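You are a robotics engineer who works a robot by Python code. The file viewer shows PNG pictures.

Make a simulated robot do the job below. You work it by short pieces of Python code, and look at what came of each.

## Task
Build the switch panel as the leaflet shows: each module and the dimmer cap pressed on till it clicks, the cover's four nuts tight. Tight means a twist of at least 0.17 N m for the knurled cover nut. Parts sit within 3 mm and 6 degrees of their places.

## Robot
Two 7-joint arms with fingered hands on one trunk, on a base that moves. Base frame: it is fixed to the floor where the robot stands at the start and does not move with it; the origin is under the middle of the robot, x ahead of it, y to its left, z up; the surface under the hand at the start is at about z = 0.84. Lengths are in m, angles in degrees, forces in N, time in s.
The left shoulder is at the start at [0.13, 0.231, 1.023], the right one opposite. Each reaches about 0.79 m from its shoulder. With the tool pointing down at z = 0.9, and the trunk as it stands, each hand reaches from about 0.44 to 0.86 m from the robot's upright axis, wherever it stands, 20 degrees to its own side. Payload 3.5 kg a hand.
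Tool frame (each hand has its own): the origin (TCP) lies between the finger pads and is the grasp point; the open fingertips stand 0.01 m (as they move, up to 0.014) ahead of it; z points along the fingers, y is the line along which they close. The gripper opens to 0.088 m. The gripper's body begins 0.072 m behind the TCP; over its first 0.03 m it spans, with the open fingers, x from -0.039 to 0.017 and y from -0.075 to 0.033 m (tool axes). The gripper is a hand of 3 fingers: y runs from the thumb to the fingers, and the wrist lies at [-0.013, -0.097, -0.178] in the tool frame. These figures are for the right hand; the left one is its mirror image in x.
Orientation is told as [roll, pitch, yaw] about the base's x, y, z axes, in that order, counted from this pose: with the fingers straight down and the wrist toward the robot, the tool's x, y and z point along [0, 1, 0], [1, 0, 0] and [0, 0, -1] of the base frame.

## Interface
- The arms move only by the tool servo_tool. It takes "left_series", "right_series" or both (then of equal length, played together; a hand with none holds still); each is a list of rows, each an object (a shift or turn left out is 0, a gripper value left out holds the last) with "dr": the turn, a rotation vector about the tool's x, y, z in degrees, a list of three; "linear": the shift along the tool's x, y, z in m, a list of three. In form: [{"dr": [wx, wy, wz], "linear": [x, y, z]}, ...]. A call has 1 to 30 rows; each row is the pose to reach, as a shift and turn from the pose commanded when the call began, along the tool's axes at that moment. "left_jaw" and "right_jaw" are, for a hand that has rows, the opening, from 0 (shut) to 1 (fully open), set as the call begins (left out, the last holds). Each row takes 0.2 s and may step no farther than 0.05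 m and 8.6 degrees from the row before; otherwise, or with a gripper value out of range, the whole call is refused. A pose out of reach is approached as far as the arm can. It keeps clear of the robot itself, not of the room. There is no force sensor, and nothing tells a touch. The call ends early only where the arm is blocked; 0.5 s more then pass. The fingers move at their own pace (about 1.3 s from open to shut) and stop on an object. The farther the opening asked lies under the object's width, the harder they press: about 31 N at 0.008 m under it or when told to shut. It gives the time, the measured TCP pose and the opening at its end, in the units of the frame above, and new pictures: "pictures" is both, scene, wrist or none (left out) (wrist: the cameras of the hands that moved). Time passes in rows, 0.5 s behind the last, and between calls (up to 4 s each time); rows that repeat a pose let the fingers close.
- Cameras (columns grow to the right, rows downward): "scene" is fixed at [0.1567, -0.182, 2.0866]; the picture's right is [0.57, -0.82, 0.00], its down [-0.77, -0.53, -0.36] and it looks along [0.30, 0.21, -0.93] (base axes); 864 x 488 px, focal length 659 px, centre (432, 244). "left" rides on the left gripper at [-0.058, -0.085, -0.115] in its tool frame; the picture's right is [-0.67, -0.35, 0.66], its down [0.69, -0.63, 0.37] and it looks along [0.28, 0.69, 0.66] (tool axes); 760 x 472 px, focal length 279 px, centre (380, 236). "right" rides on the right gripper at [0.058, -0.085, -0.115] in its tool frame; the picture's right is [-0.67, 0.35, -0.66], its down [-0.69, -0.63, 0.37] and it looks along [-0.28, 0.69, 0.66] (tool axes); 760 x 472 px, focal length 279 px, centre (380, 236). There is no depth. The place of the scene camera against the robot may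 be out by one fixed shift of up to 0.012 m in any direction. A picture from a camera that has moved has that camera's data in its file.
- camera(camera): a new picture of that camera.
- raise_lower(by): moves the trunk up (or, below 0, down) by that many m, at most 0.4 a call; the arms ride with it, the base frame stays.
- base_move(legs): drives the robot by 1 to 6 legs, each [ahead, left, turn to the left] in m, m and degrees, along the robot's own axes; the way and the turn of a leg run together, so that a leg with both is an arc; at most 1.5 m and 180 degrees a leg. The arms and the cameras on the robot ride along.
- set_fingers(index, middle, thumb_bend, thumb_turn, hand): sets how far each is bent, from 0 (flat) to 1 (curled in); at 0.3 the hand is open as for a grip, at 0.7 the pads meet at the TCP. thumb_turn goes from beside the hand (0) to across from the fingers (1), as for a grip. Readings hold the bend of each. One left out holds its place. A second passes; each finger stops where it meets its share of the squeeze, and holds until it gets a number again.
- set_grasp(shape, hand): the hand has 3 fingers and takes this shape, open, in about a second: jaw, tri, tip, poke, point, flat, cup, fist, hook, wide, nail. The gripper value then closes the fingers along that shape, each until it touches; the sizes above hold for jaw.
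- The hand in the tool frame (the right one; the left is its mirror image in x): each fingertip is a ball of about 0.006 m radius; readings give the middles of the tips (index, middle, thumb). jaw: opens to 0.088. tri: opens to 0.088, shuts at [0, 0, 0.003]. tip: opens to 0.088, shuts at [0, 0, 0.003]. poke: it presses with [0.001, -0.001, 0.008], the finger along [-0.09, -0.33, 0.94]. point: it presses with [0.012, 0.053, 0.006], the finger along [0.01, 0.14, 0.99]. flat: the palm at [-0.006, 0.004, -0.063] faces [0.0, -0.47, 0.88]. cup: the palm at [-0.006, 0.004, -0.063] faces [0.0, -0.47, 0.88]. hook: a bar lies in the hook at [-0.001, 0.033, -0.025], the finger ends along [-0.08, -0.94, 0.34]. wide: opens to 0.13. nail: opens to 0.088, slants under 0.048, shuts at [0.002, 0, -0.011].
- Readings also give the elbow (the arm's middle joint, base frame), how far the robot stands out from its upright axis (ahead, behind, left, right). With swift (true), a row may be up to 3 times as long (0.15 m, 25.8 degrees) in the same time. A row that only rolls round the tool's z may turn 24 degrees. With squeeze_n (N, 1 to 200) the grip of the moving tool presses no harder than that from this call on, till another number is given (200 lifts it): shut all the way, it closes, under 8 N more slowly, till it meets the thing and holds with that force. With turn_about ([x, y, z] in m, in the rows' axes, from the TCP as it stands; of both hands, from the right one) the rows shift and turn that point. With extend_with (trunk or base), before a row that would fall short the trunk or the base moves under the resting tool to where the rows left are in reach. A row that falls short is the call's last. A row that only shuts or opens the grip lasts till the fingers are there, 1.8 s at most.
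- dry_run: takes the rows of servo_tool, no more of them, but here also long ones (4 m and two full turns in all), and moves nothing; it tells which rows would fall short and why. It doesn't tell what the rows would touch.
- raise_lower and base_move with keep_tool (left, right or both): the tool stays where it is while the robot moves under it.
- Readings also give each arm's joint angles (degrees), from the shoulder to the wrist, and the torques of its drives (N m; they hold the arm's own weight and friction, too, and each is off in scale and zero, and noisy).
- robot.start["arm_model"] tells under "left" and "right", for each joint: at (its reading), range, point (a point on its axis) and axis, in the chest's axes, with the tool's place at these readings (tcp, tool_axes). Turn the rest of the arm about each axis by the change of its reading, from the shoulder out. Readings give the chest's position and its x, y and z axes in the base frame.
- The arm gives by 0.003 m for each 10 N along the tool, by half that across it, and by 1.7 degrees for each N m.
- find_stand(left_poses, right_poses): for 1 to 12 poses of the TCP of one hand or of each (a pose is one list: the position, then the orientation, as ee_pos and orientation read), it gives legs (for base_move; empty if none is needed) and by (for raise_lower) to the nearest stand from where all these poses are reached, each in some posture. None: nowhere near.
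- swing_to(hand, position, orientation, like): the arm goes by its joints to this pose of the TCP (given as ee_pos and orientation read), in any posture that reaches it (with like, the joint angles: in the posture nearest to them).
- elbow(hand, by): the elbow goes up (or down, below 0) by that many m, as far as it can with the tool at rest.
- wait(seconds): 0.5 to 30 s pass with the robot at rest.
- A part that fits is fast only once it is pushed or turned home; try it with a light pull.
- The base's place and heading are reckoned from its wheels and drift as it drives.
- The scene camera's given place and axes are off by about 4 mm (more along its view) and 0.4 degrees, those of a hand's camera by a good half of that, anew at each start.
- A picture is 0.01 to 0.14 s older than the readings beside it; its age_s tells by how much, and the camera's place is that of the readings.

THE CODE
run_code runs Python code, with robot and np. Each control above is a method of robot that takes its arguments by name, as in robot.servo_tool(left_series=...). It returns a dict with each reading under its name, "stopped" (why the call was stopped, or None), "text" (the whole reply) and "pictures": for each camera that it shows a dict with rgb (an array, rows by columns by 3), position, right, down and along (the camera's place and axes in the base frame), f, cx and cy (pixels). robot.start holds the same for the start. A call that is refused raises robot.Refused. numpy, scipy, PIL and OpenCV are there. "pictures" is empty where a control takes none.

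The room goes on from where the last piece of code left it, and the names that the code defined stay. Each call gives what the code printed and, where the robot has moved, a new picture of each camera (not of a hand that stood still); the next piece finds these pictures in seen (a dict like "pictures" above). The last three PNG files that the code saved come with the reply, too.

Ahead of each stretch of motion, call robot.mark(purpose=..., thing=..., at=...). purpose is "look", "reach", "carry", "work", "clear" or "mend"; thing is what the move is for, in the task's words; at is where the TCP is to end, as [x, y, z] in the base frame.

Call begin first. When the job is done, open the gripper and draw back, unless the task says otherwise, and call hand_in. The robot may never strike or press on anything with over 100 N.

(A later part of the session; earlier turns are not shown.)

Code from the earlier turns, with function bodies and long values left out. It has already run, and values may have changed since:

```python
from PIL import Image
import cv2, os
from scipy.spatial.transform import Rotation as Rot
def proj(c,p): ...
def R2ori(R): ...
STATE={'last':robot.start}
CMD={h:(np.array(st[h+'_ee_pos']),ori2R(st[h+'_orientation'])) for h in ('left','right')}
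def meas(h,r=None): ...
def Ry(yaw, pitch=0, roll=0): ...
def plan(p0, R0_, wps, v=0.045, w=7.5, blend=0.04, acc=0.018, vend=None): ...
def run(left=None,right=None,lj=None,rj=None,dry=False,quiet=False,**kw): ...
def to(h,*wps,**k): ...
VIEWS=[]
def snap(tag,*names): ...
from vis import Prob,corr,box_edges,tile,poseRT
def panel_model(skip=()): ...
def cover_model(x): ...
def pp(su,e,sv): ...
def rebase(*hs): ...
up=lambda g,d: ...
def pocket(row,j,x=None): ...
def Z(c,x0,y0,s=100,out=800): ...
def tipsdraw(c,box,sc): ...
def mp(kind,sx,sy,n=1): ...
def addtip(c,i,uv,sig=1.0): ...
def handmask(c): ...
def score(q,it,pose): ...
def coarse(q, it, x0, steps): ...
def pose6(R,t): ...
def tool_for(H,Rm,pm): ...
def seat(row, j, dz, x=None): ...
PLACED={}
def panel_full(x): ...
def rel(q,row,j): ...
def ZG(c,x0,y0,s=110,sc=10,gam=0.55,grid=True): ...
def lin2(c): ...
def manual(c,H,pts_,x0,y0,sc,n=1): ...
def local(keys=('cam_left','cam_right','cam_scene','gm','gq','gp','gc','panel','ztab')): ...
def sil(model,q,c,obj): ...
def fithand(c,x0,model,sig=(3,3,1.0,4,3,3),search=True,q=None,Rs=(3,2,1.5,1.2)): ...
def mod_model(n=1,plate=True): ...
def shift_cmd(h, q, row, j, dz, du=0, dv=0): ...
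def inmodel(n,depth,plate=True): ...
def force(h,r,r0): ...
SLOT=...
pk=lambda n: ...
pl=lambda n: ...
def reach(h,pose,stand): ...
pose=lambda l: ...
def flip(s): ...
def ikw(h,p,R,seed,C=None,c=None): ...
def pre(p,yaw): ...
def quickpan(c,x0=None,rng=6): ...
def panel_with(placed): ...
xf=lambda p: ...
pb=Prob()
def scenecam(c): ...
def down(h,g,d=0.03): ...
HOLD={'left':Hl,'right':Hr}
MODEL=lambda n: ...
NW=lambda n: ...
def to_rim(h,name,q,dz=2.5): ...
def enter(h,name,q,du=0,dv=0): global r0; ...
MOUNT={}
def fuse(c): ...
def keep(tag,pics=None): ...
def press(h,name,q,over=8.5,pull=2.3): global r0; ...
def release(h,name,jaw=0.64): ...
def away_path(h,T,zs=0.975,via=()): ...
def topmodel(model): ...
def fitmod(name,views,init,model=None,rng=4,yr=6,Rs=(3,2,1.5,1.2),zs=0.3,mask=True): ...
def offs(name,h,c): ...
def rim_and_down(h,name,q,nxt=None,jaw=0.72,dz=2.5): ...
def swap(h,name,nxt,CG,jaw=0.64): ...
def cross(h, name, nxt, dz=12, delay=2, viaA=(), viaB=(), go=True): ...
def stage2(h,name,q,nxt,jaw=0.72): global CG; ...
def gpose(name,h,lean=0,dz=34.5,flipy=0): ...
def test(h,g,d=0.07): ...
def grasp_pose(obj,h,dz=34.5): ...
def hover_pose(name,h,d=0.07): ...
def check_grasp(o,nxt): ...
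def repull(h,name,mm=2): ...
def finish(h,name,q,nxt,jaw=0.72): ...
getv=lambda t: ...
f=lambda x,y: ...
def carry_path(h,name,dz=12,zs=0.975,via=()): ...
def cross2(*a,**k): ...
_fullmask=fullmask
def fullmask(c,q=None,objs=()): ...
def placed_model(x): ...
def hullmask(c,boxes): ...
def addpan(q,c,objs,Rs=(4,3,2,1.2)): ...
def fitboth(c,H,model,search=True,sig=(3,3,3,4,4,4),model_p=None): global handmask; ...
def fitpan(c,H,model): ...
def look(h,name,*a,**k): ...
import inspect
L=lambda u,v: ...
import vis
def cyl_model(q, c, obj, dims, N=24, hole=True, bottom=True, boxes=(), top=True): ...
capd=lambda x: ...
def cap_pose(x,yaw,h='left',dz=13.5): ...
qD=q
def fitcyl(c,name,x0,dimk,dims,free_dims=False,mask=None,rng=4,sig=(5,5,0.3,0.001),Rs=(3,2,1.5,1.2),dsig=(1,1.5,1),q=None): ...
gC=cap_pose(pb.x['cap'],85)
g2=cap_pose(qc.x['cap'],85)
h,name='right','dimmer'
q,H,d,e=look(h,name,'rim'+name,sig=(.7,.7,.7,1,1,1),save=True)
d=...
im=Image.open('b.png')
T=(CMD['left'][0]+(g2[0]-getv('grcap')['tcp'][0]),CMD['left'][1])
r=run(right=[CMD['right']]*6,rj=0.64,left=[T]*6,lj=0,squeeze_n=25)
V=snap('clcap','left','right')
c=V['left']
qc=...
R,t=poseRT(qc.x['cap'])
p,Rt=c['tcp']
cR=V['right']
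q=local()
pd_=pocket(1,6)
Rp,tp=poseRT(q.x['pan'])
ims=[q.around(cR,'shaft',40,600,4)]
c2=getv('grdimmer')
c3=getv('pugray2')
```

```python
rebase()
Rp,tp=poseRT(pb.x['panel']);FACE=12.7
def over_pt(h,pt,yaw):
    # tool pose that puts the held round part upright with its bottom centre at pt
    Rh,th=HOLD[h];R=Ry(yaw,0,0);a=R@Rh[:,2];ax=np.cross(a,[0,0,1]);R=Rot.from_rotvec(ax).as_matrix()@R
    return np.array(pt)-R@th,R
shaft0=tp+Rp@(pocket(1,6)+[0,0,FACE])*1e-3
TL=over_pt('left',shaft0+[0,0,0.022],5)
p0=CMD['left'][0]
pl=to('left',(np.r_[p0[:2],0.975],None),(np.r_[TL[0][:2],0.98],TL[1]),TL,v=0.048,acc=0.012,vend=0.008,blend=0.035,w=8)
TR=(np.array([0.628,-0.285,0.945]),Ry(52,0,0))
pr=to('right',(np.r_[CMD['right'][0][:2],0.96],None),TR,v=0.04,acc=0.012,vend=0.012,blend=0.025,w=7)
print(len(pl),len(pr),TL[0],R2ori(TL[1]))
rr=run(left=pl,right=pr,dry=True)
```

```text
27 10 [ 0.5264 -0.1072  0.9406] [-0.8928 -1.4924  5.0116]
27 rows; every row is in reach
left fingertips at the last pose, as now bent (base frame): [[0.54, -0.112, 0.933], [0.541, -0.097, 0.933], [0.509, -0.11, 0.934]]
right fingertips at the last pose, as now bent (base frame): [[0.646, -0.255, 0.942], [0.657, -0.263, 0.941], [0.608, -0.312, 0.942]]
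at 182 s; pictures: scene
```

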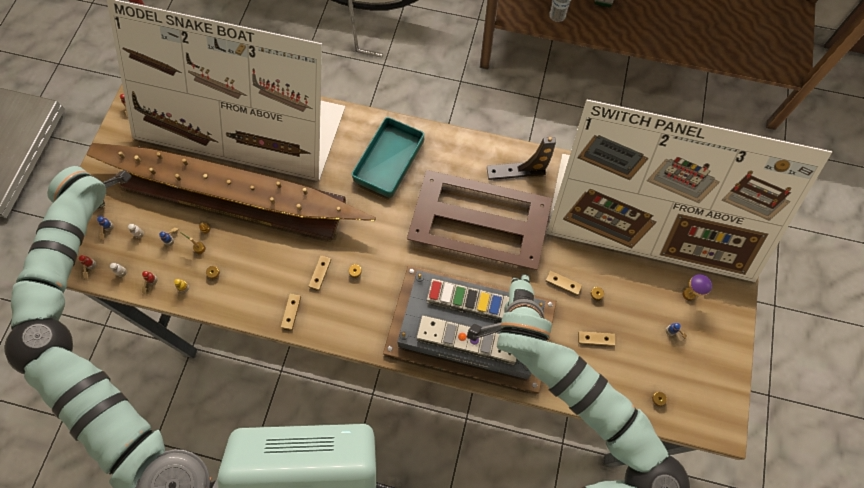

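```python
robot.mark(purpose='carry',thing='dimmer cap',at=TL[0].tolist())
r=run(left=pl,right=pr);print(r['left_fingertips'])
V=snap('hovcap','left','right')
```

```text
left t 189.2 pos [ 0.5239 -0.1071  0.9351] ori [-0.7, -1.2, 4.7] w 0.0185 err mm [-2.5  0.1 -5.5] q [122.4, 6.8, -67.3, 60.4, 90.9, -97.0, 95.0]
right t 189.2 pos [ 0.63   -0.2849  0.9451] ori [-0.1, -0.2, 52.1] w 0.0578 err mm [2.  0.1 0.1] q [77.5, 91.5, -41.8, 82.0, 131.3, -81.5, 3.3]
left joints allow a turn about the tool's z of: [80.0, 0.0]
right joints allow a turn about the tool's z of: [120.0, -50.0]
[[-0.0042, 0.012, 0.0024], [0.0099, 0.0149, 0.0029], [-0.002, -0.0153, 0.0019]]
at 189 s; pictures: scene, right, left
```

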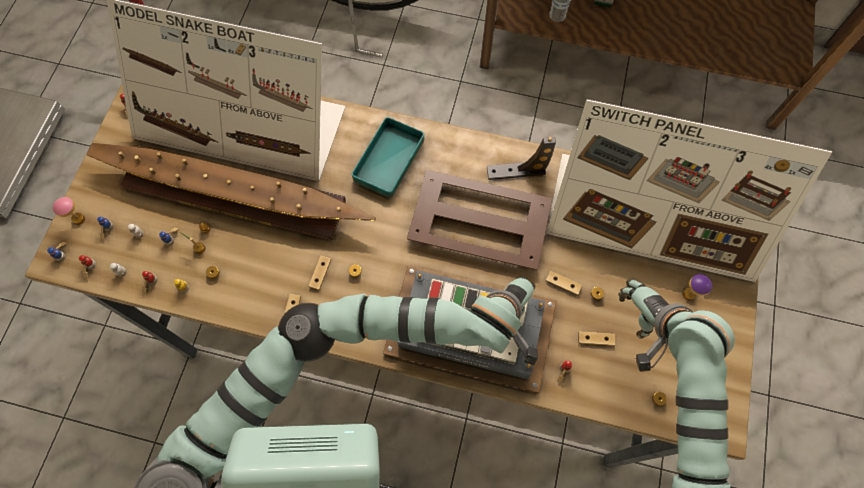

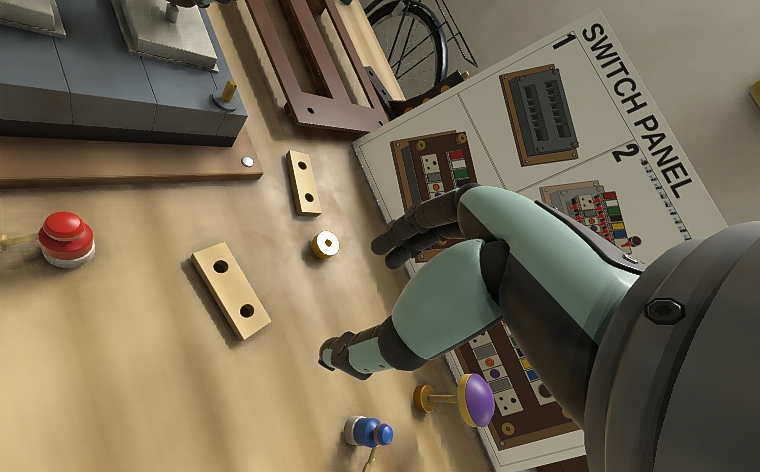

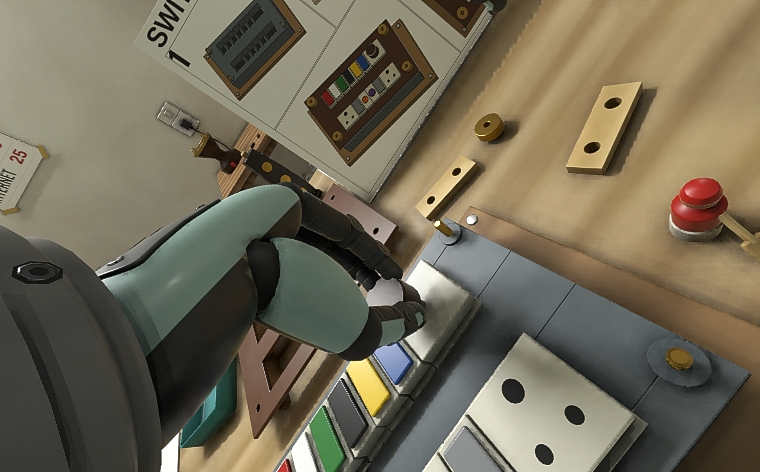

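```python
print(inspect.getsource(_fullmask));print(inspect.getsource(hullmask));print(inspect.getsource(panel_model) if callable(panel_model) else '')
cL,cR=V['left'],V['right']
tile([ZG(cL,350,245,120,7,0.6),ZG(cR,115,0,120,7,0.6)]).save('a.png')
```

```text
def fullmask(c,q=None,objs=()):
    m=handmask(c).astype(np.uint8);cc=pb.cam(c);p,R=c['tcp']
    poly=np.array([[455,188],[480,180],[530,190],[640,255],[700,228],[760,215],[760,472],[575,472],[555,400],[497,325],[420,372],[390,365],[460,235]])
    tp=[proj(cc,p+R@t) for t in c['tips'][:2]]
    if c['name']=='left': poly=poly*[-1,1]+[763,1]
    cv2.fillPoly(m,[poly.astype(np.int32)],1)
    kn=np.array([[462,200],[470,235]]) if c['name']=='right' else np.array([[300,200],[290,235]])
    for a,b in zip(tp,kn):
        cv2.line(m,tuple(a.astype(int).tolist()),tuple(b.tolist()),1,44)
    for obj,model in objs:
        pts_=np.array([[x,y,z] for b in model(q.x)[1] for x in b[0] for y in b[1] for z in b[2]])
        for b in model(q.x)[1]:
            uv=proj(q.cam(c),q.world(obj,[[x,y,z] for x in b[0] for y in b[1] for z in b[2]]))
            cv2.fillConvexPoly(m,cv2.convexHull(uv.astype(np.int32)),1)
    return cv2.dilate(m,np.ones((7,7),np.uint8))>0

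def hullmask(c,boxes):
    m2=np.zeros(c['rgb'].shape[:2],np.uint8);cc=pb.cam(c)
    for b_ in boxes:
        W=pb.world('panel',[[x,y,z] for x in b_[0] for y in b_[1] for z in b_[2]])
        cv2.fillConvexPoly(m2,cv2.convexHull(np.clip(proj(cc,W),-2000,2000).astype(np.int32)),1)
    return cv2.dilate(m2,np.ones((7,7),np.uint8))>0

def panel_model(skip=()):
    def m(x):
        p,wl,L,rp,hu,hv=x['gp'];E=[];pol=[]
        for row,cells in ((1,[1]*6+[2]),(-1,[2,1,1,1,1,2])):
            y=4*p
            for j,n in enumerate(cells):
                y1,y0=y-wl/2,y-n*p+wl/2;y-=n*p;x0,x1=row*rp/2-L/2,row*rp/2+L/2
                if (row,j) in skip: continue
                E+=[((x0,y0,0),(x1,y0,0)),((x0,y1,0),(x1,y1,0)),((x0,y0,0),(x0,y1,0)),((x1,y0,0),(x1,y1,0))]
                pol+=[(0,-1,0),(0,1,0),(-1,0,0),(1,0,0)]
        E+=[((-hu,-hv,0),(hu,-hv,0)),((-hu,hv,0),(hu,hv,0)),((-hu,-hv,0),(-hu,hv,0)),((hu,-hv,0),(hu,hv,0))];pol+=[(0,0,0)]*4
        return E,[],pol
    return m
at 189 s; pictures: a.png
```

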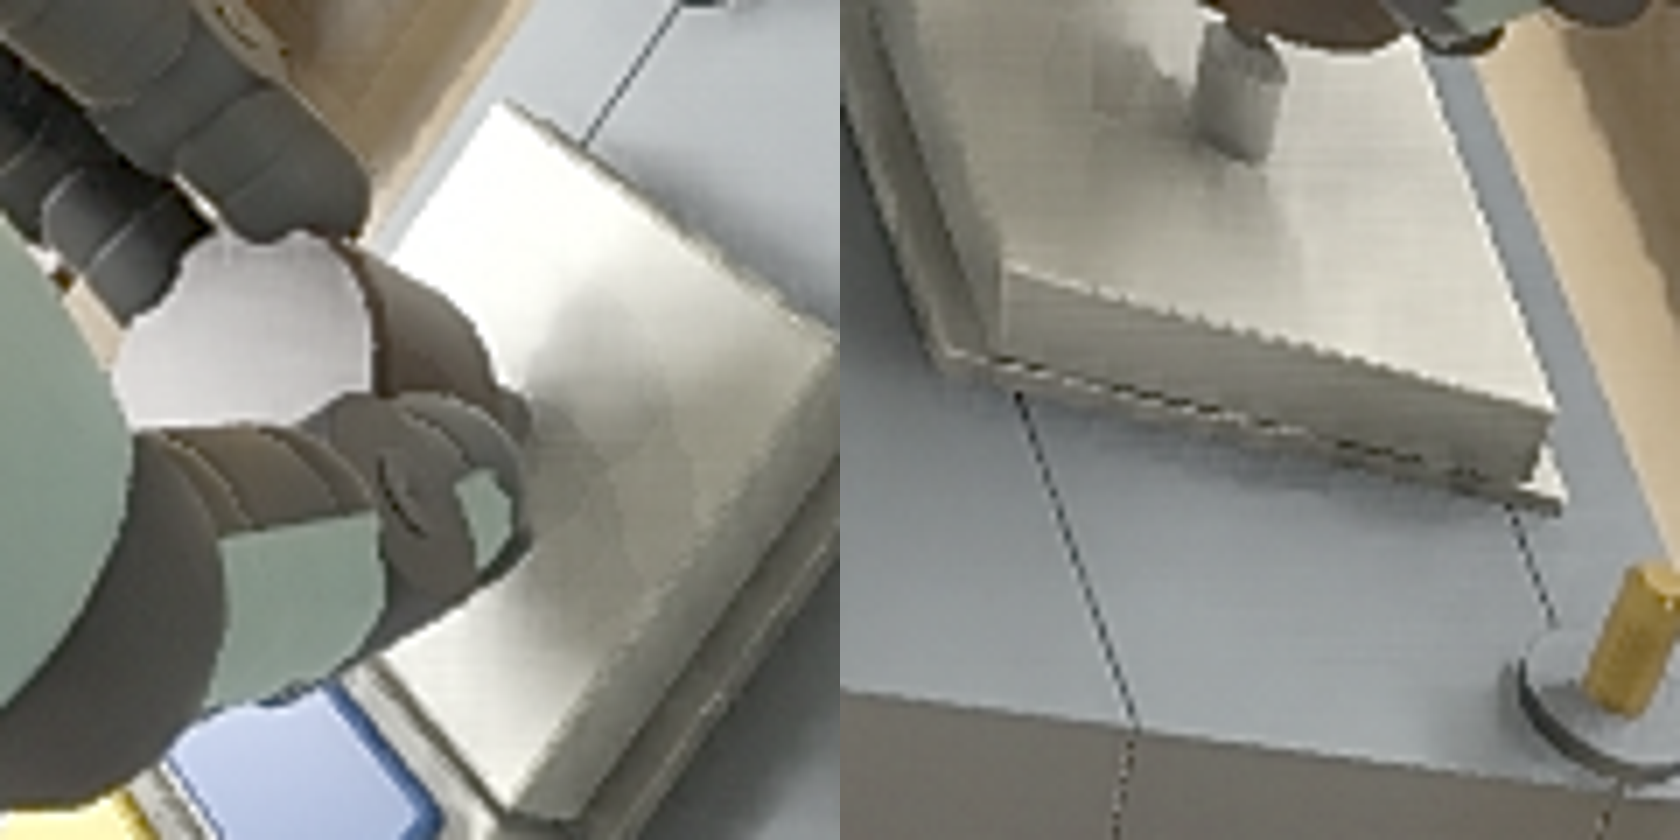

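```python
def fingermask(c,rad=6.3):
    m=handmask(c).astype(np.uint8);cc=pb.cam(c);p,R=c['tcp']
    for t in c['tips'][:2]:
        for s in np.linspace(0,1,8):
            w=p+R@(t+s*np.array([0,0.012,-0.02]));uv=proj(cc,w);cv2.circle(m,(int(uv[0]),int(uv[1])),int(rad*1e-3*cc['f']/((w-cc['position'])@cc['along'])+1),1,-1)
    return m>0
def otherhand(c,co):
    # mask in c of the hand that carries co
    m=np.zeros(c['rgb'].shape[:2],np.uint8);cc=pb.cam(c);p,R=co['tcp']
    for t in co['tips']:
        for s in np.linspace(0,1,12):
            w=p+R@(t+s*np.array([0,np.sign(t[1])*0.02,-0.045]));z=(w-cc['position'])@cc['along']
            if z<0.03: continue
            uv=proj(cc,w);cv2.circle(m,(int(uv[0]),int(uv[1])),int((0.0075+0.006*s)*cc['f']/z+1),1,-1)
    return m>0
def discmask(q,c,obj,r,z0,z1,dil=5):
    A=np.linspace(0,2*np.pi,24);P=np.r_[[[r*np.cos(a),r*np.sin(a),z] for a in A for z in (z0,z1)]]
    m=np.zeros(c['rgb'].shape[:2],np.uint8);cv2.fillConvexPoly(m,cv2.convexHull(np.clip(proj(q.cam(c),q.world(obj,P)),-2000,2000).astype(np.int32)),1)
    return cv2.dilate(m,np.ones((dil,dil),np.uint8))>0
def regview(q,c,extra=None,Rs=(4,3,2,1.2),sig=(1,1,1,0.15,0.15,0.15)):
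    # registers the view on the panel (panel fixed, camera pose free)
    k='v_'+c['name']+c['tag'];q.var(k,np.zeros(6),sig);it=q.items;q.items=[]
    ex=extra if extra is not None else np.zeros(c['rgb'].shape[:2],bool)
    q.add(c,'panel',panel_full,mask=fullmask(c)|ex);q.add(c,'panel',placed_model,mask=_fullmask(c)|ex,w=0.7)
    q.fit([k],Rs);q.report([k]);q.items+=it;return k
def capfit(cL,cR,H,sig=(3,3,1.5,0.001,4,4),rng=4):
    q=local();p,Rt=cL['tcp'];x0=pose6(Rt@H[0],p+Rt@H[1]);Rm=Rt@H[0]
    q.var('cap',x0,sig);q.x['gcap']=pb.x['gcap']
    kL=regview(q,cL,discmask(q,cL,'cap',17,0,14));kR=regview(q,cR,discmask(q,cR,'cap',17,0,14)|otherhand(cR,cL))
    keep_=q.items;q.items=[]
    q.add(cL,'cap',cyl_model(q,cL,'cap',capd),mask=fingermask(cL))
    if rng:
        s=np.arange(-rng,rng+.1,1.0);e=np.eye(6);coarse(q,q.items[0],x0,[(e[0],s),(e[1],s)])
    q.fit(['cap'],(3,2));q.report(['cap'])
    q.add(cR,'cap',cyl_model(q,cR,'cap',capd,N=48),mask=otherhand(cR,cL))
    q.fit(['cap'],(3,2,1.5));q.report(['cap']);q.items+=keep_
    Rp,tp=poseRT(q.x['panel']);Rm,tm=poseRT(q.x['cap']);d=Rp.T@(tm-tp)*1e3-pocket(1,6)-[0,0,FACE]
    print('cap vs face u,v,z',d.round(2),'tilt',np.degrees(Rp.T@Rm[:,2])[:2].round(1))
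    return q,d
q,d=capfit(cL,cR,(HOLD['left'][0],np.array([0.0058,-0.001,0.0123])))
tile([q.draw(cL,(350,245,470,365),7),q.draw(cR,(115,0,235,120),7)]).save('a.png')
```

```text
v_lefthovcap [ 0.25  0.43  0.08  0.1  -0.01 -0.09] +- [0.25 0.3  0.17 0.1  0.09 0.06]
   left hovcap panel n 32 med 0.24
   left hovcap panel n 336 med 0.42
v_righthovcap [-0.85 -0.94 -0.24  0.02 -0.06  0.07] +- [0.51 0.4  0.41 0.1  0.11 0.1 ]
   right hovcap panel n 29 med 0.14
   right hovcap panel n 102 med 0.27
cap [521.96 -99.75 923.98 -80.13  -4.01  -1.41] +- [0.91 0.6  1.39 0.   2.42 0.99]
   left hovcap cap n 12 med 0.18
cap [521.86 -99.76 923.91 -80.13  -4.69  -1.36] +- [0.41 0.21 0.33 0.   2.17 0.98]
   left hovcap cap n 12 med 0.17
   right hovcap cap n 6 med 0.09
cap vs face u,v,z [-2.51  5.46 17.61] tilt [4.9 0.4]
at 189 s; pictures: a.png
```

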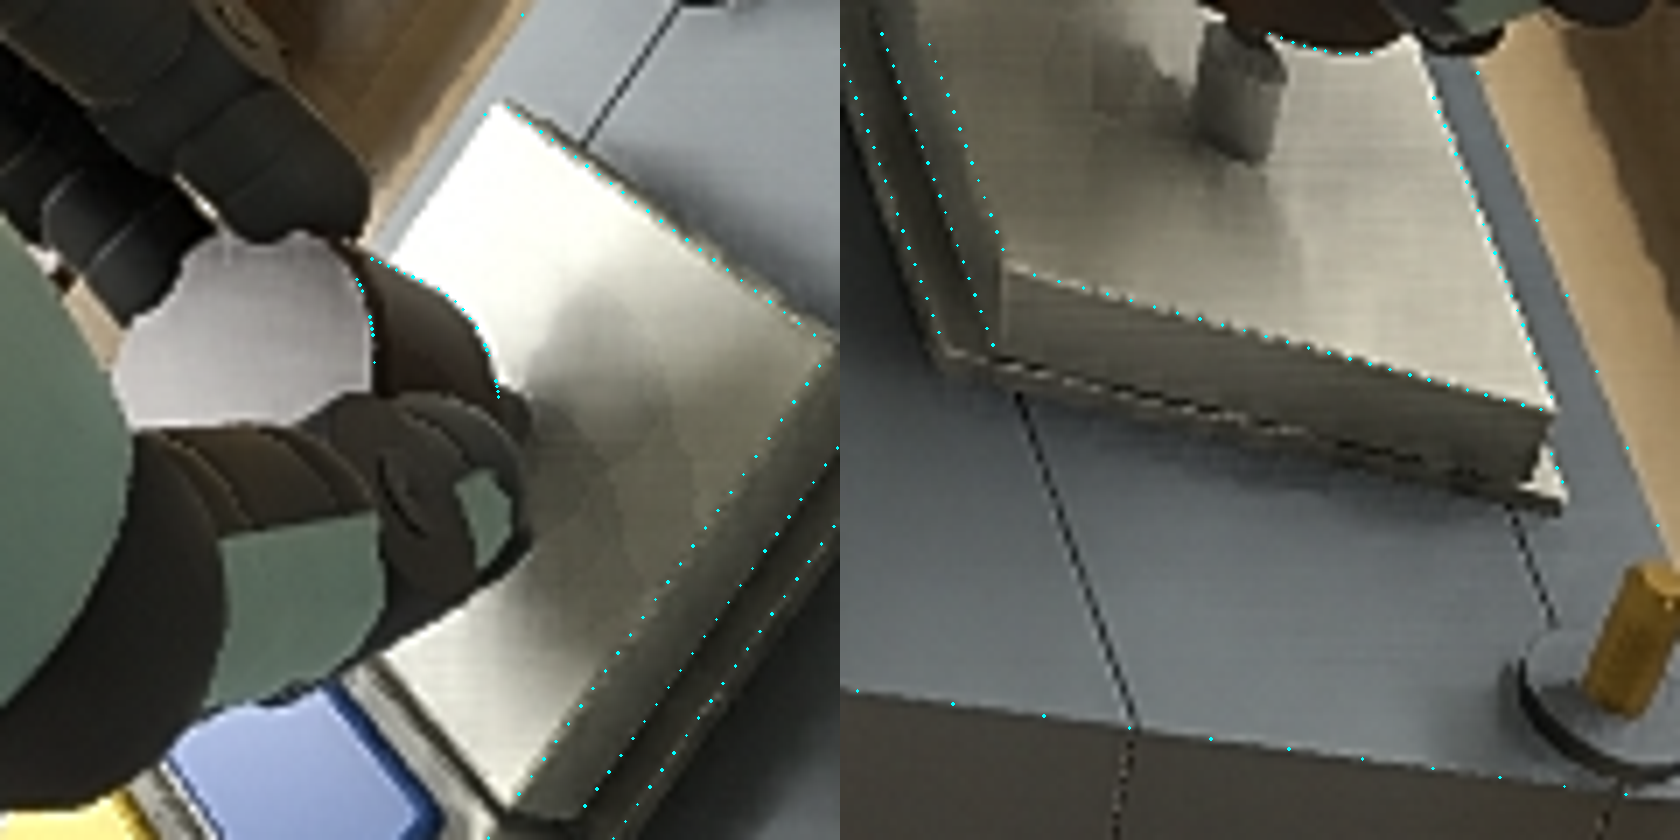

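```python
def cap_model(q,c,obj,N=36,k='gcap',hole=False):
    R,t=poseRT(q.x[obj]);o=R.T@(q.cam(c)['position']-t)*1e3
    a0=np.arctan2(o[1],o[0]);half=np.arccos(min(1,q.x[k][0]/max(np.hypot(o[0],o[1]),1e-6)))
    def arc(r,z,A):
        P=np.stack([r*np.cos(A),r*np.sin(A),np.full(len(A),z)],1);return [(P[i],P[i+1]) for i in range(len(A)-1)]
    def m(x):
        r,H,ch=x[k][:3];E=arc(r-ch,H,a0+np.linspace(-np.pi,np.pi,N+1))+arc(r,0,a0+np.linspace(-half,half,N//2+1))
        for s_ in (-1,1):
            a=a0+s_*half;E.append((np.array([r*np.cos(a),r*np.sin(a),0]),np.array([r*np.cos(a),r*np.sin(a),H-ch])))
        if hole: E+=arc(x[k][3],H,a0+np.linspace(-np.pi,np.pi,11))
        return E,[],None
    return m
qq=local();qq.var('gcap',[14.15,14.4,0.7],[.5,1,.4])
for t,x0 in (('hvcap',[240.2,724.6]),('grcap',[239.3,725.4])):
    c=getv(t);qq.var(t,x0+[842.6,0],[2,2,0.5,.001]);qq.add(c,t,cap_model(qq,c,t,24),mask=handmask(c))
qq.fit(['hvcap','grcap','gcap'],(2,1.5,1.2));qq.report(['hvcap','grcap','gcap']);pb.x['gcap']=qq.x['gcap'].copy()
def tipmask(c,rad=6.0):
    m=np.zeros(c['rgb'].shape[:2],np.uint8);cc=pb.cam(c);p,R=c['tcp']
    t=c['tips'][2]
    for s in np.linspace(0,1,14):
        w=p+R@(t+s*np.array([0,-0.010,-0.034]));uv=proj(cc,w);cv2.circle(m,(int(uv[0]),int(uv[1])),int((0.0075+0.004*s)*cc['f']/((w-cc['position'])@cc['along'])+1),1,-1)
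    for t in c['tips'][:2]:
        w=p+R@(t+[0,0.001,-0.002]);uv=proj(cc,w);cv2.circle(m,(int(round(uv[0])),int(round(uv[1]))),int(rad*1e-3*cc['f']/((w-cc['position'])@cc['along'])),1,-1)
    return m>0
def capfit(cL,cR,H,sig=(3,3,1.5,0.001,4,4),rng=3):
    q=local();p,Rt=cL['tcp'];x0=pose6(Rt@H[0],p+Rt@H[1])
    q.var('cap',x0,sig);q.x['gcap']=pb.x['gcap']
    kL=regview(q,cL,discmask(q,cL,'cap',17,0,14));kR=regview(q,cR,discmask(q,cR,'cap',17,0,14)|otherhand(cR,cL))
    keep_=q.items;q.items=[]
    q.add(cL,'cap',cap_model(q,cL,'cap'),mask=tipmask(cL))
    if rng:
        s=np.arange(-rng,rng+.1,1.0);e=np.eye(6);coarse(q,q.items[0],x0,[(e[0],s),(e[1],s)])
    q.fit(['cap'],(3,2));q.report(['cap'])
    q.add(cR,'cap',cap_model(q,cR,'cap',N=48),mask=otherhand(cR,cL))
    q.fit(['cap'],(3,2,1.5));q.report(['cap']);q.items+=keep_
    Rp,tp=poseRT(q.x['panel']);Rm,tm=poseRT(q.x['cap']);d=Rp.T@(tm-tp)*1e3-pocket(1,6)-[0,0,FACE]
    print('cap vs face u,v,z',d.round(2),'tilt',np.degrees(Rp.T@Rm[:,2])[:2].round(1))
    ccL=q.cam(cL);Rm_,tm_=MOUNT['left'];M=vis.camM(ccL);M0=vis.camM(pb.cam(cL));Rd=M@M0.T;Rt2=Rd@Rt;p2=ccL['position']+Rd@(p-pb.cam(cL)['position'])
    H2=(Rt2.T@Rm,Rt2.T@(tm-p2));print('H',(H2[1]*1e3).round(1),'tips',np.round(((p2+cL['tips']@Rt2.T)-tm)@Rm*1e3,1).tolist())
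    return q,d,H2
q,d,H2=capfit(cL,cR,(HOLD['left'][0],np.array([0.0058,-0.001,0.0123])))
tile([q.draw(cL,(350,245,440,335),9),q.draw(cR,(140,0,230,90),9)]).save('a.png')
```

```text
hvcap [240.4  724.26 842.54   0.  ] +- [0.15 0.23 0.46 0.  ]
grcap [239.51 725.19 842.63   0.  ] +- [0.17 0.27 0.4  0.  ]
gcap [13.9  14.32 -0.01] +- [0.1  0.21 0.1 ]
   left hvcap hvcap n 39 med 0.09
   left grcap grcap n 46 med 0.09
v_lefthovcap [ 0.25  0.43  0.08  0.1  -0.01 -0.09] +- [0.25 0.3  0.17 0.1  0.09 0.06]
   left hovcap panel n 32 med 0.24
   left hovcap panel n 336 med 0.42
v_righthovcap [-0.85 -0.94 -0.24  0.02 -0.06  0.07] +- [0.51 0.4  0.41 0.1  0.11 0.1 ]
   right hovcap panel n 29 med 0.14
   right hovcap panel n 102 med 0.27
cap [522.04 -99.97 923.96 -80.13  -3.2   -2.01] +- [0.92 0.6  1.38 0.   1.83 0.69]
   left hovcap cap n 15 med 0.09
cap [522.16 -99.84 923.61 -80.13  -3.55  -2.05] +- [0.37 0.19 0.22 0.   1.72 0.66]
   left hovcap cap n 15 med 0.13
   right hovcap cap n 6 med 0.1
cap vs face u,v,z [-2.25  5.28 17.31] tilt [3.9 1.3]
H [ 6.8 -2.  12. ] tips [[12.5, 12.2, 10.3], [-1.3, 16.3, 10.5], [7.8, -14.8, 8.7]]
at 189 s; pictures: a.png
```

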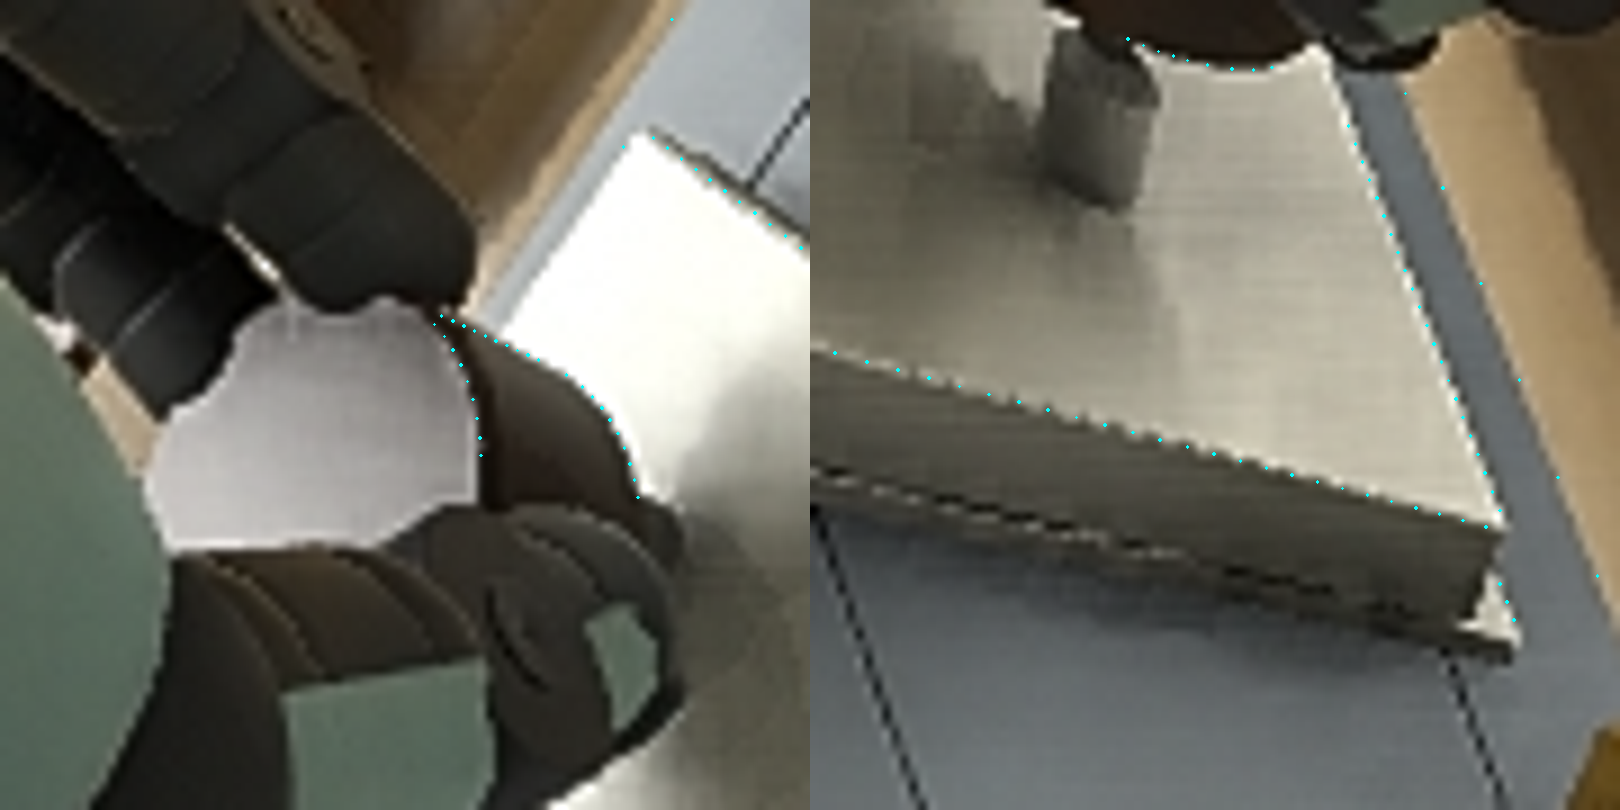

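```python
def rimpts(q,c,obj,pts,r,z,sig=0.2):
    def f(x):
        cc=q.cam(c,x);R,t=poseRT(x[obj]);o=R.T@(cc['position']-t)*1e3;out=[]
        for u,v in pts:
            d=R.T@(cc['along']+cc['right']*(u-cc['cx'])/cc['f']+cc['down']*(v-cc['cy'])/cc['f']);P=o+d*(z-o[2])/d[2];out.append((np.hypot(P[0],P[1])-r)/sig)
        return np.array(out)
    q.extra.append(f);return f
pts=[(350+u/9,245+v/9) for u,v in [(146,480),(157,428),(283,296),(400,300),(432,326),(462,372),(477,430),(478,480)]]
keep_=q.items;q.items=[it for it in keep_ if it['obj']=='cap']
for rt in (13.0,13.4):
    q.extra=[];f=rimpts(q,cL,'cap',pts,rt,14.4)
    q.fit(['cap'],(2,1.5));q.report(['cap']);print(f(q.x).round(1)*0.2)
    Rp,tp=poseRT(q.x['panel']);Rm,tm=poseRT(q.x['cap']);d=Rp.T@(tm-tp)*1e3-pocket(1,6)-[0,0,FACE]
    print(rt,'cap vs face u,v,z',d.round(2),'tilt',np.degrees(Rp.T@Rm[:,2])[:2].round(1))
# shaft as seen in the right view
q.items=[];q.extra=[];q.var('shaft',pose6(Rp,tp+Rp@(pocket(1,6)+[0,0,FACE])*1e-3),[1,0.3,0.3,.001,.001,.001]);q.var('gs',[2.7,7.5],[1,1])
q.add(cR,'shaft',cyl_model(q,cR,'shaft',lambda x:(x['gs'][0],x['gs'][0],0,x['gs'][1],0),N=12,top=False))
q.fit(['shaft','gs'],(2,1.5));q.report(['shaft','gs']);print('shaft in panel',Rp.T@(poseRT(q.x['shaft'])[1]-tp)*1e3-pocket(1,6))
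q.items+=keep_
for it in q.items:
    if it['obj']=='cap' and it['c'] is cL: it['mask']=None
tile([q.draw(cL,(350,245,440,335),9),q.draw(cR,(140,0,230,90),9)]).save('a.png')
```

```text
cap [523.17 -99.35 924.32 -80.13  -0.66   1.96] +- [0.21 0.15 0.15 0.   0.92 0.56]
   left hovcap cap n 15 med 0.49
   right hovcap cap n 6 med 0.11
[-0.34  0.32  0.22  0.02 -0.02  0.02  0.04  0.04]
13.0 cap vs face u,v,z [-1.13  5.38 18.02] tilt [ 0.3 -2. ]
cap [523.15 -99.38 923.95 -80.13  -0.78   0.01] +- [0.22 0.15 0.16 0.   0.91 0.55]
   left hovcap cap n 15 med 0.49
   right hovcap cap n 6 med 0.11
[-0.32  0.36  0.14  0.04  0.04  0.12  0.08  0.02]
13.4 cap vs face u,v,z [-1.16  5.36 17.65] tilt [ 0.8 -0.2]
shaft [ 526.   -103.77  906.58   21.     -0.     -0.  ] +- [0.08 0.26 0.22 0.   0.   0.  ]
gs [2.89 7.5 ] +- [0.08 1.  ]
   right hovcap shaft n 9 med 0.13
shaft in panel [-0.075   0.2431 12.9755]
at 189 s; pictures: a.png
```

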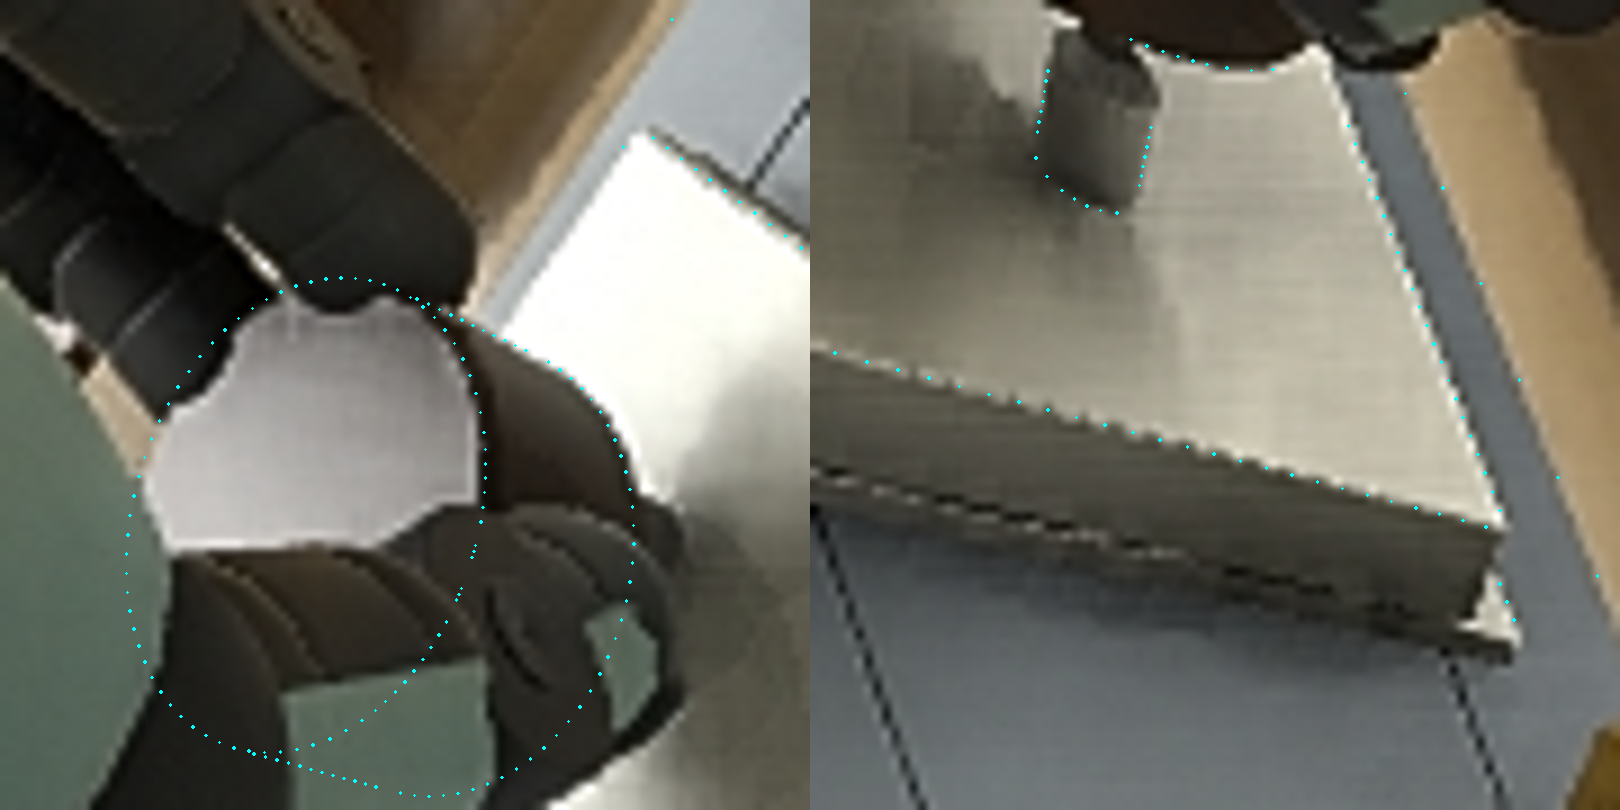

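```python
Rp,tp=poseRT(pb.x['panel'])
dd=np.array([-1.3,5.3,17.6]);mv=Rp@(np.array([0,0,12.0])-dd)*1e-3
T=(CMD['left'][0]+mv,CMD['left'][1]);pl=to('left',T,acc=0.004,vend=0.002)
rr=run(left=pl+[(T[0]-[0,0,0.02],T[1])],dry=True)
def capfit2(tag,H,sig=(2,2,1,0.001,2,2),rng=2,cR=None):
    V=snap(tag,'left','right');cL,cR=V['left'],V['right']
    q,d,H2=capfit(cL,cR,H,sig,rng)
    for it in q.items:
        if it['obj']=='cap' and it['c'] is cL: it['mask']=None
    tile([q.draw(cL,(350,245,440,335),8),q.draw(cR,(140,0,230,90),8)]).save('a.png');return q,d,H2
if 'every row' in rr['text']:
    r=run(left=pl);print(r['left_fingertips'])
    Rm,tm=poseRT(q.x['cap']);p,Rt=cL['tcp'];Hc=(Rt.T@Rm,Rt.T@(tm-p));print(Hc[1]*1e3)
    q,d,H2=capfit2('rimcap',Hc)
```

```text
5 rows; every row is in reach
left fingertips at the last pose, as now bent (base frame): [[0.54, -0.115, 0.909], [0.542, -0.1, 0.908], [0.513, -0.115, 0.908]]
left t 190.4 pos [ 0.5263 -0.1115  0.9309] ori [-0.7, -1.2, 4.7] w 0.0176 err mm [-3.2  0.2 -4.1] q [122.2, 5.4, -67.5, 58.5, 90.1, -96.0, 94.2]
left joints allow a turn about the tool's z of: [70.0, 0.0]
[[-0.004, 0.0115, 0.0019], [0.0093, 0.0161, 0.0029], [0.0004, -0.0162, 0.0011]]
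[ 7.1511 -1.0874 11.9588]
v_leftrimcap [ 0.62 -0.2  -0.02  0.19 -0.18 -0.01] +- [0.24 0.3  0.18 0.1  0.09 0.06]
   left rimcap panel n 31 med 0.21
   left rimcap panel n 300 med 0.44
v_rightrimcap [-0.51 -0.63 -0.38  0.01 -0.12  0.11] +- [0.53 0.41 0.42 0.1  0.12 0.1 ]
   right rimcap panel n 28 med 0.08
   right rimcap panel n 95 med 0.32
cap [ 525.3  -103.49  918.98  -80.06   -0.95   -1.05] +- [0.67 0.44 0.79 0.   1.11 0.59]
   left rimcap cap n 19 med 0.24
cap [ 525.82 -103.05  917.87  -80.06   -1.58   -1.2 ] +- [0.28 0.17 0.15 0.   1.11 0.59]
   left rimcap cap n 19 med 0.21
   right rimcap cap n 13 med 0.15
cap vs face u,v,z [ 0.02  0.98 11.57] tilt [1.8 0.9]
H [ 8.4 -1.3 12.3] tips [[13.6, 11.0, 10.8], [0.8, 16.9, 10.3], [6.7, -16.2, 10.3]]
at 190 s; pictures: scene, left, a.png
```

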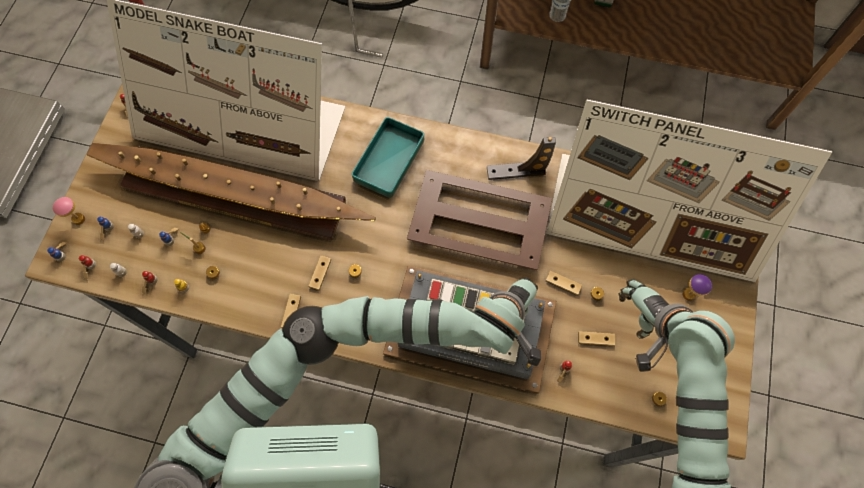

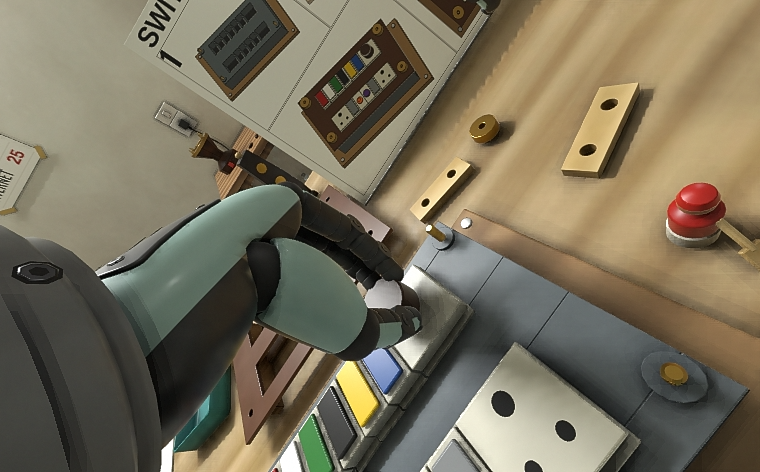

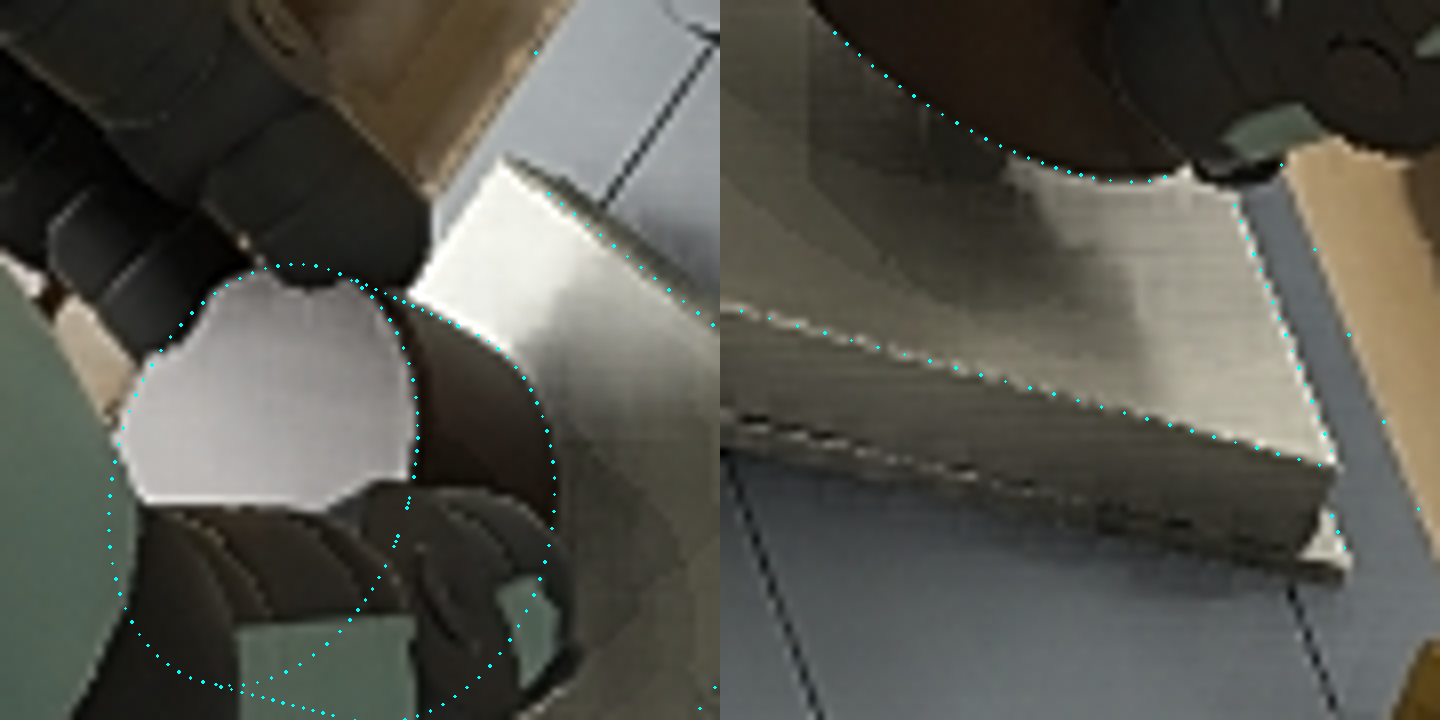

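```python
r0=STATE['last']
T1=(CMD['left'][0]+Rp@np.array([0,-1.2,-0.8])*1e-3,CMD['left'][1]);T=(T1[0]-[0,0,0.0058],T1[1])
r=run(left=[T1]+plan(*T1,[T],acc=0.003,vend=0.003,v=0.004));print(r['left_fingertips']);F=force('left',r,r0)
q,d,H2=capfit2('incap',H2)
```

```text
left t 191.4 pos [ 0.5278 -0.1119  0.9225] ori [-0.7, -1.2, 4.7] w 0.0176 err mm [-2.2  0.9 -5.9] q [121.6, 5.2, -67.9, 58.8, 89.4, -95.5, 94.5]
left joints allow a turn about the tool's z of: [80.0, 0.0]
[[-0.004, 0.0115, 0.0019], [0.0093, 0.0161, 0.0029], [0.0004, -0.0162, 0.0011]]
force by hand N [-0.9  0.1  0.7] dtau [ 0.5  -0.09  0.04  0.14  0.01 -0.06  0.04]
v_leftincap [ 0.55  0.13 -1.17  0.17 -0.21 -0.02] +- [0.21 0.27 0.15 0.1  0.08 0.06]
   left incap panel n 30 med 0.18
   left incap panel n 301 med 0.37
v_rightincap [-0.51 -0.69 -0.33  0.   -0.11  0.09] +- [0.54 0.42 0.43 0.1  0.12 0.11]
   right incap panel n 27 med 0.09
   right incap panel n 87 med 0.29
cap [ 526.39 -103.77  910.98  -80.09   -0.59   -0.54] +- [0.77 0.53 0.86 0.   1.11 0.65]
   left incap cap n 16 med 0.13
cap [ 525.4  -104.54  912.15  -80.09   -0.13   -1.14] +- [0.35 0.21 0.31 0.   1.02 0.59]
   left incap cap n 16 med 0.18
   right incap cap n 15 med 0.37
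cap vs face u,v,z [-0.91 -0.27  5.85] tilt [0.3 1.1]
H [ 8.2 -1.4 11.4] tips [[13.4, 11.5, 9.7], [0.6, 17.3, 9.0], [6.5, -15.7, 9.8]]
at 191 s; pictures: scene, left, a.png
```

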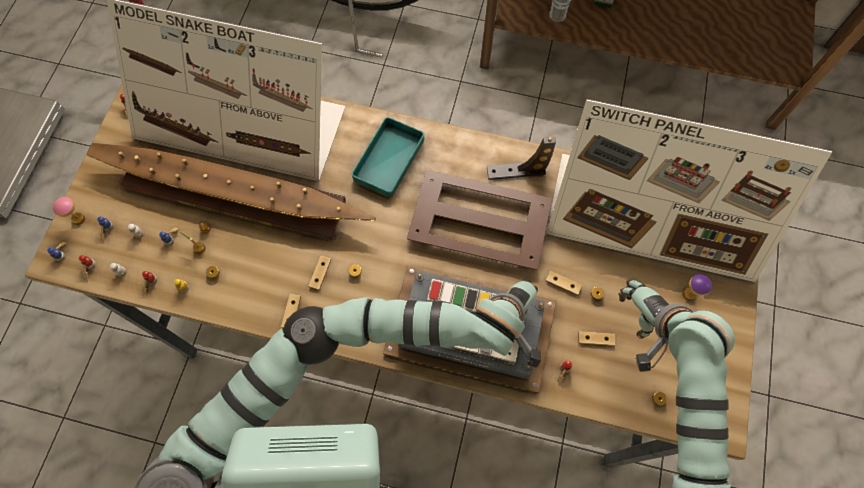

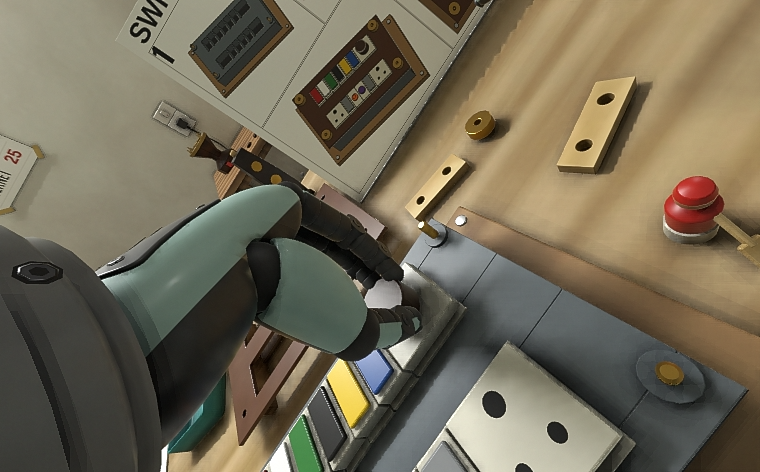

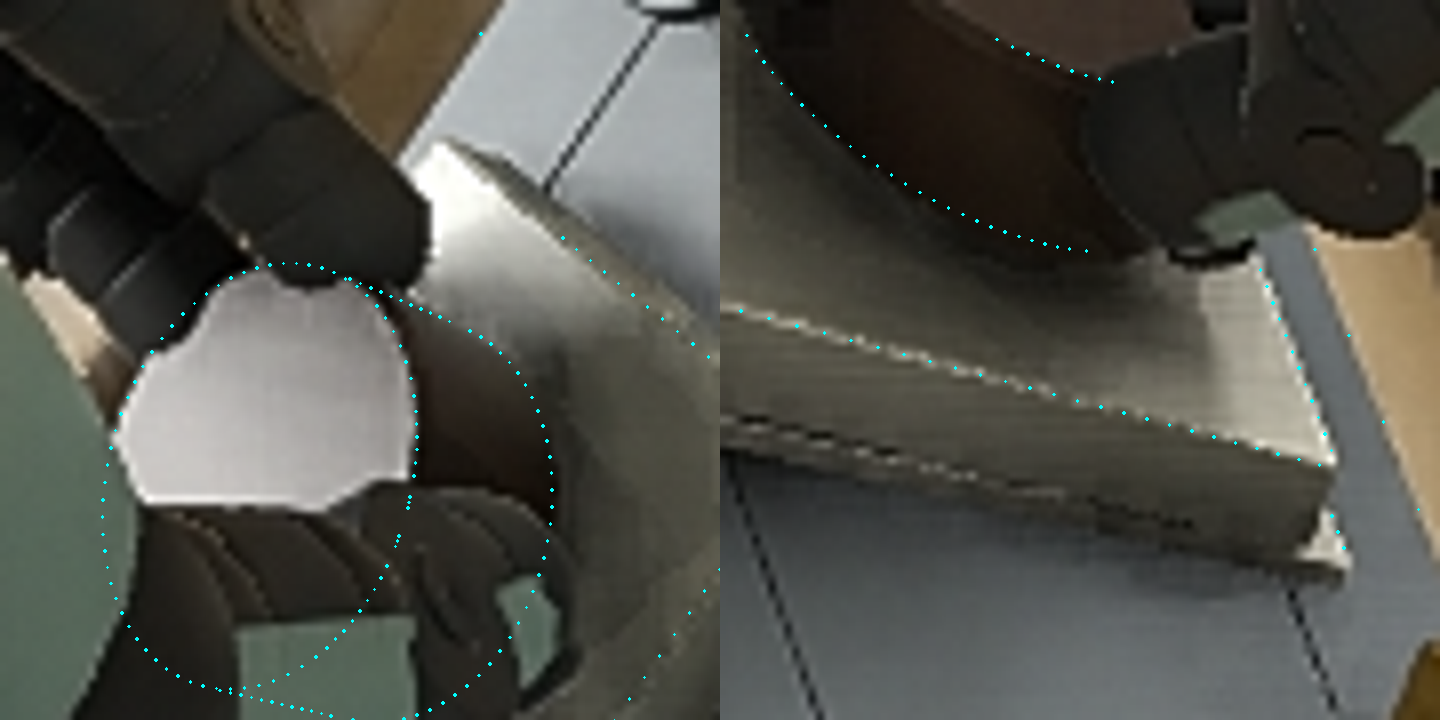

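```python
r0=STATE['last'];Tin=CMD['left']
T=(Tin[0]-[0,0,0.0135],Tin[1])
robot.mark(purpose='work',thing='dimmer cap',at=(meas('left')[0]-[0,0,0.005]).tolist())
r=run(left=to('left',T,acc=0.004,vend=0.002,v=0.005));print(r['left_fingertips']);F=force('left',r,r0)
q,d,H3=capfit2('prcap',H2,sig=(2,2,2,0.001,3,3))
ZG(getv('prcap'),130,0,110,9,0.5).save('b.png')
```

```text
left t 192.9 pos [ 0.5249 -0.1134  0.9151] ori [-0.6, -1.5, 4.7] w 0.0176 err mm [-5.1 -0.6  0.2] q [120.6, 4.9, -68.5, 59.2, 88.0, -94.5, 94.7]
left joints allow a turn about the tool's z of: [80.0, 0.0]
[[-0.0052, 0.0082, 0.0001], [0.0091, 0.0169, 0.0016], [-0.001, -0.0113, 0.0012]]
force by hand N [  2.8   3.1 -14. ] dtau [-7.38 -0.36 -4.17 -1.03  0.46 -0.64 -0.09]
v_leftprcap [ 0.89  0.37 -0.08  0.15 -0.1  -0.1 ] +- [0.19 0.25 0.15 0.1  0.08 0.06]
   left prcap panel n 30 med 0.2
   left prcap panel n 251 med 0.46
v_rightprcap [-0.15 -0.53 -0.68  0.02 -0.07  0.06] +- [0.56 0.44 0.46 0.1  0.12 0.11]
   right prcap panel n 26 med 0.09
   right prcap panel n 75 med 0.3
cap [ 524.42 -104.09  905.54  -80.18   -1.24   -5.13] +- [0.82 0.66 1.48 0.   2.61 1.19]
   left prcap cap n 12 med 0.34
cap [ 523.15 -104.7   906.94  -80.18   -5.5    -4.37] +- [0.39 0.37 0.37 0.   2.09 0.95]
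   left prcap cap n 12 med 0.27
   right prcap cap n 13 med 0.76
cap vs face u,v,z [-3.06  0.39  0.64] tilt [6.2 3.2]
H [ 9.  -2.8  7.5] tips [[15.6, 8.7, 7.6], [2.1, 18.7, 8.2], [9.6, -10.0, 4.5]]
at 193 s; pictures: scene, left, a.png, b.png
```

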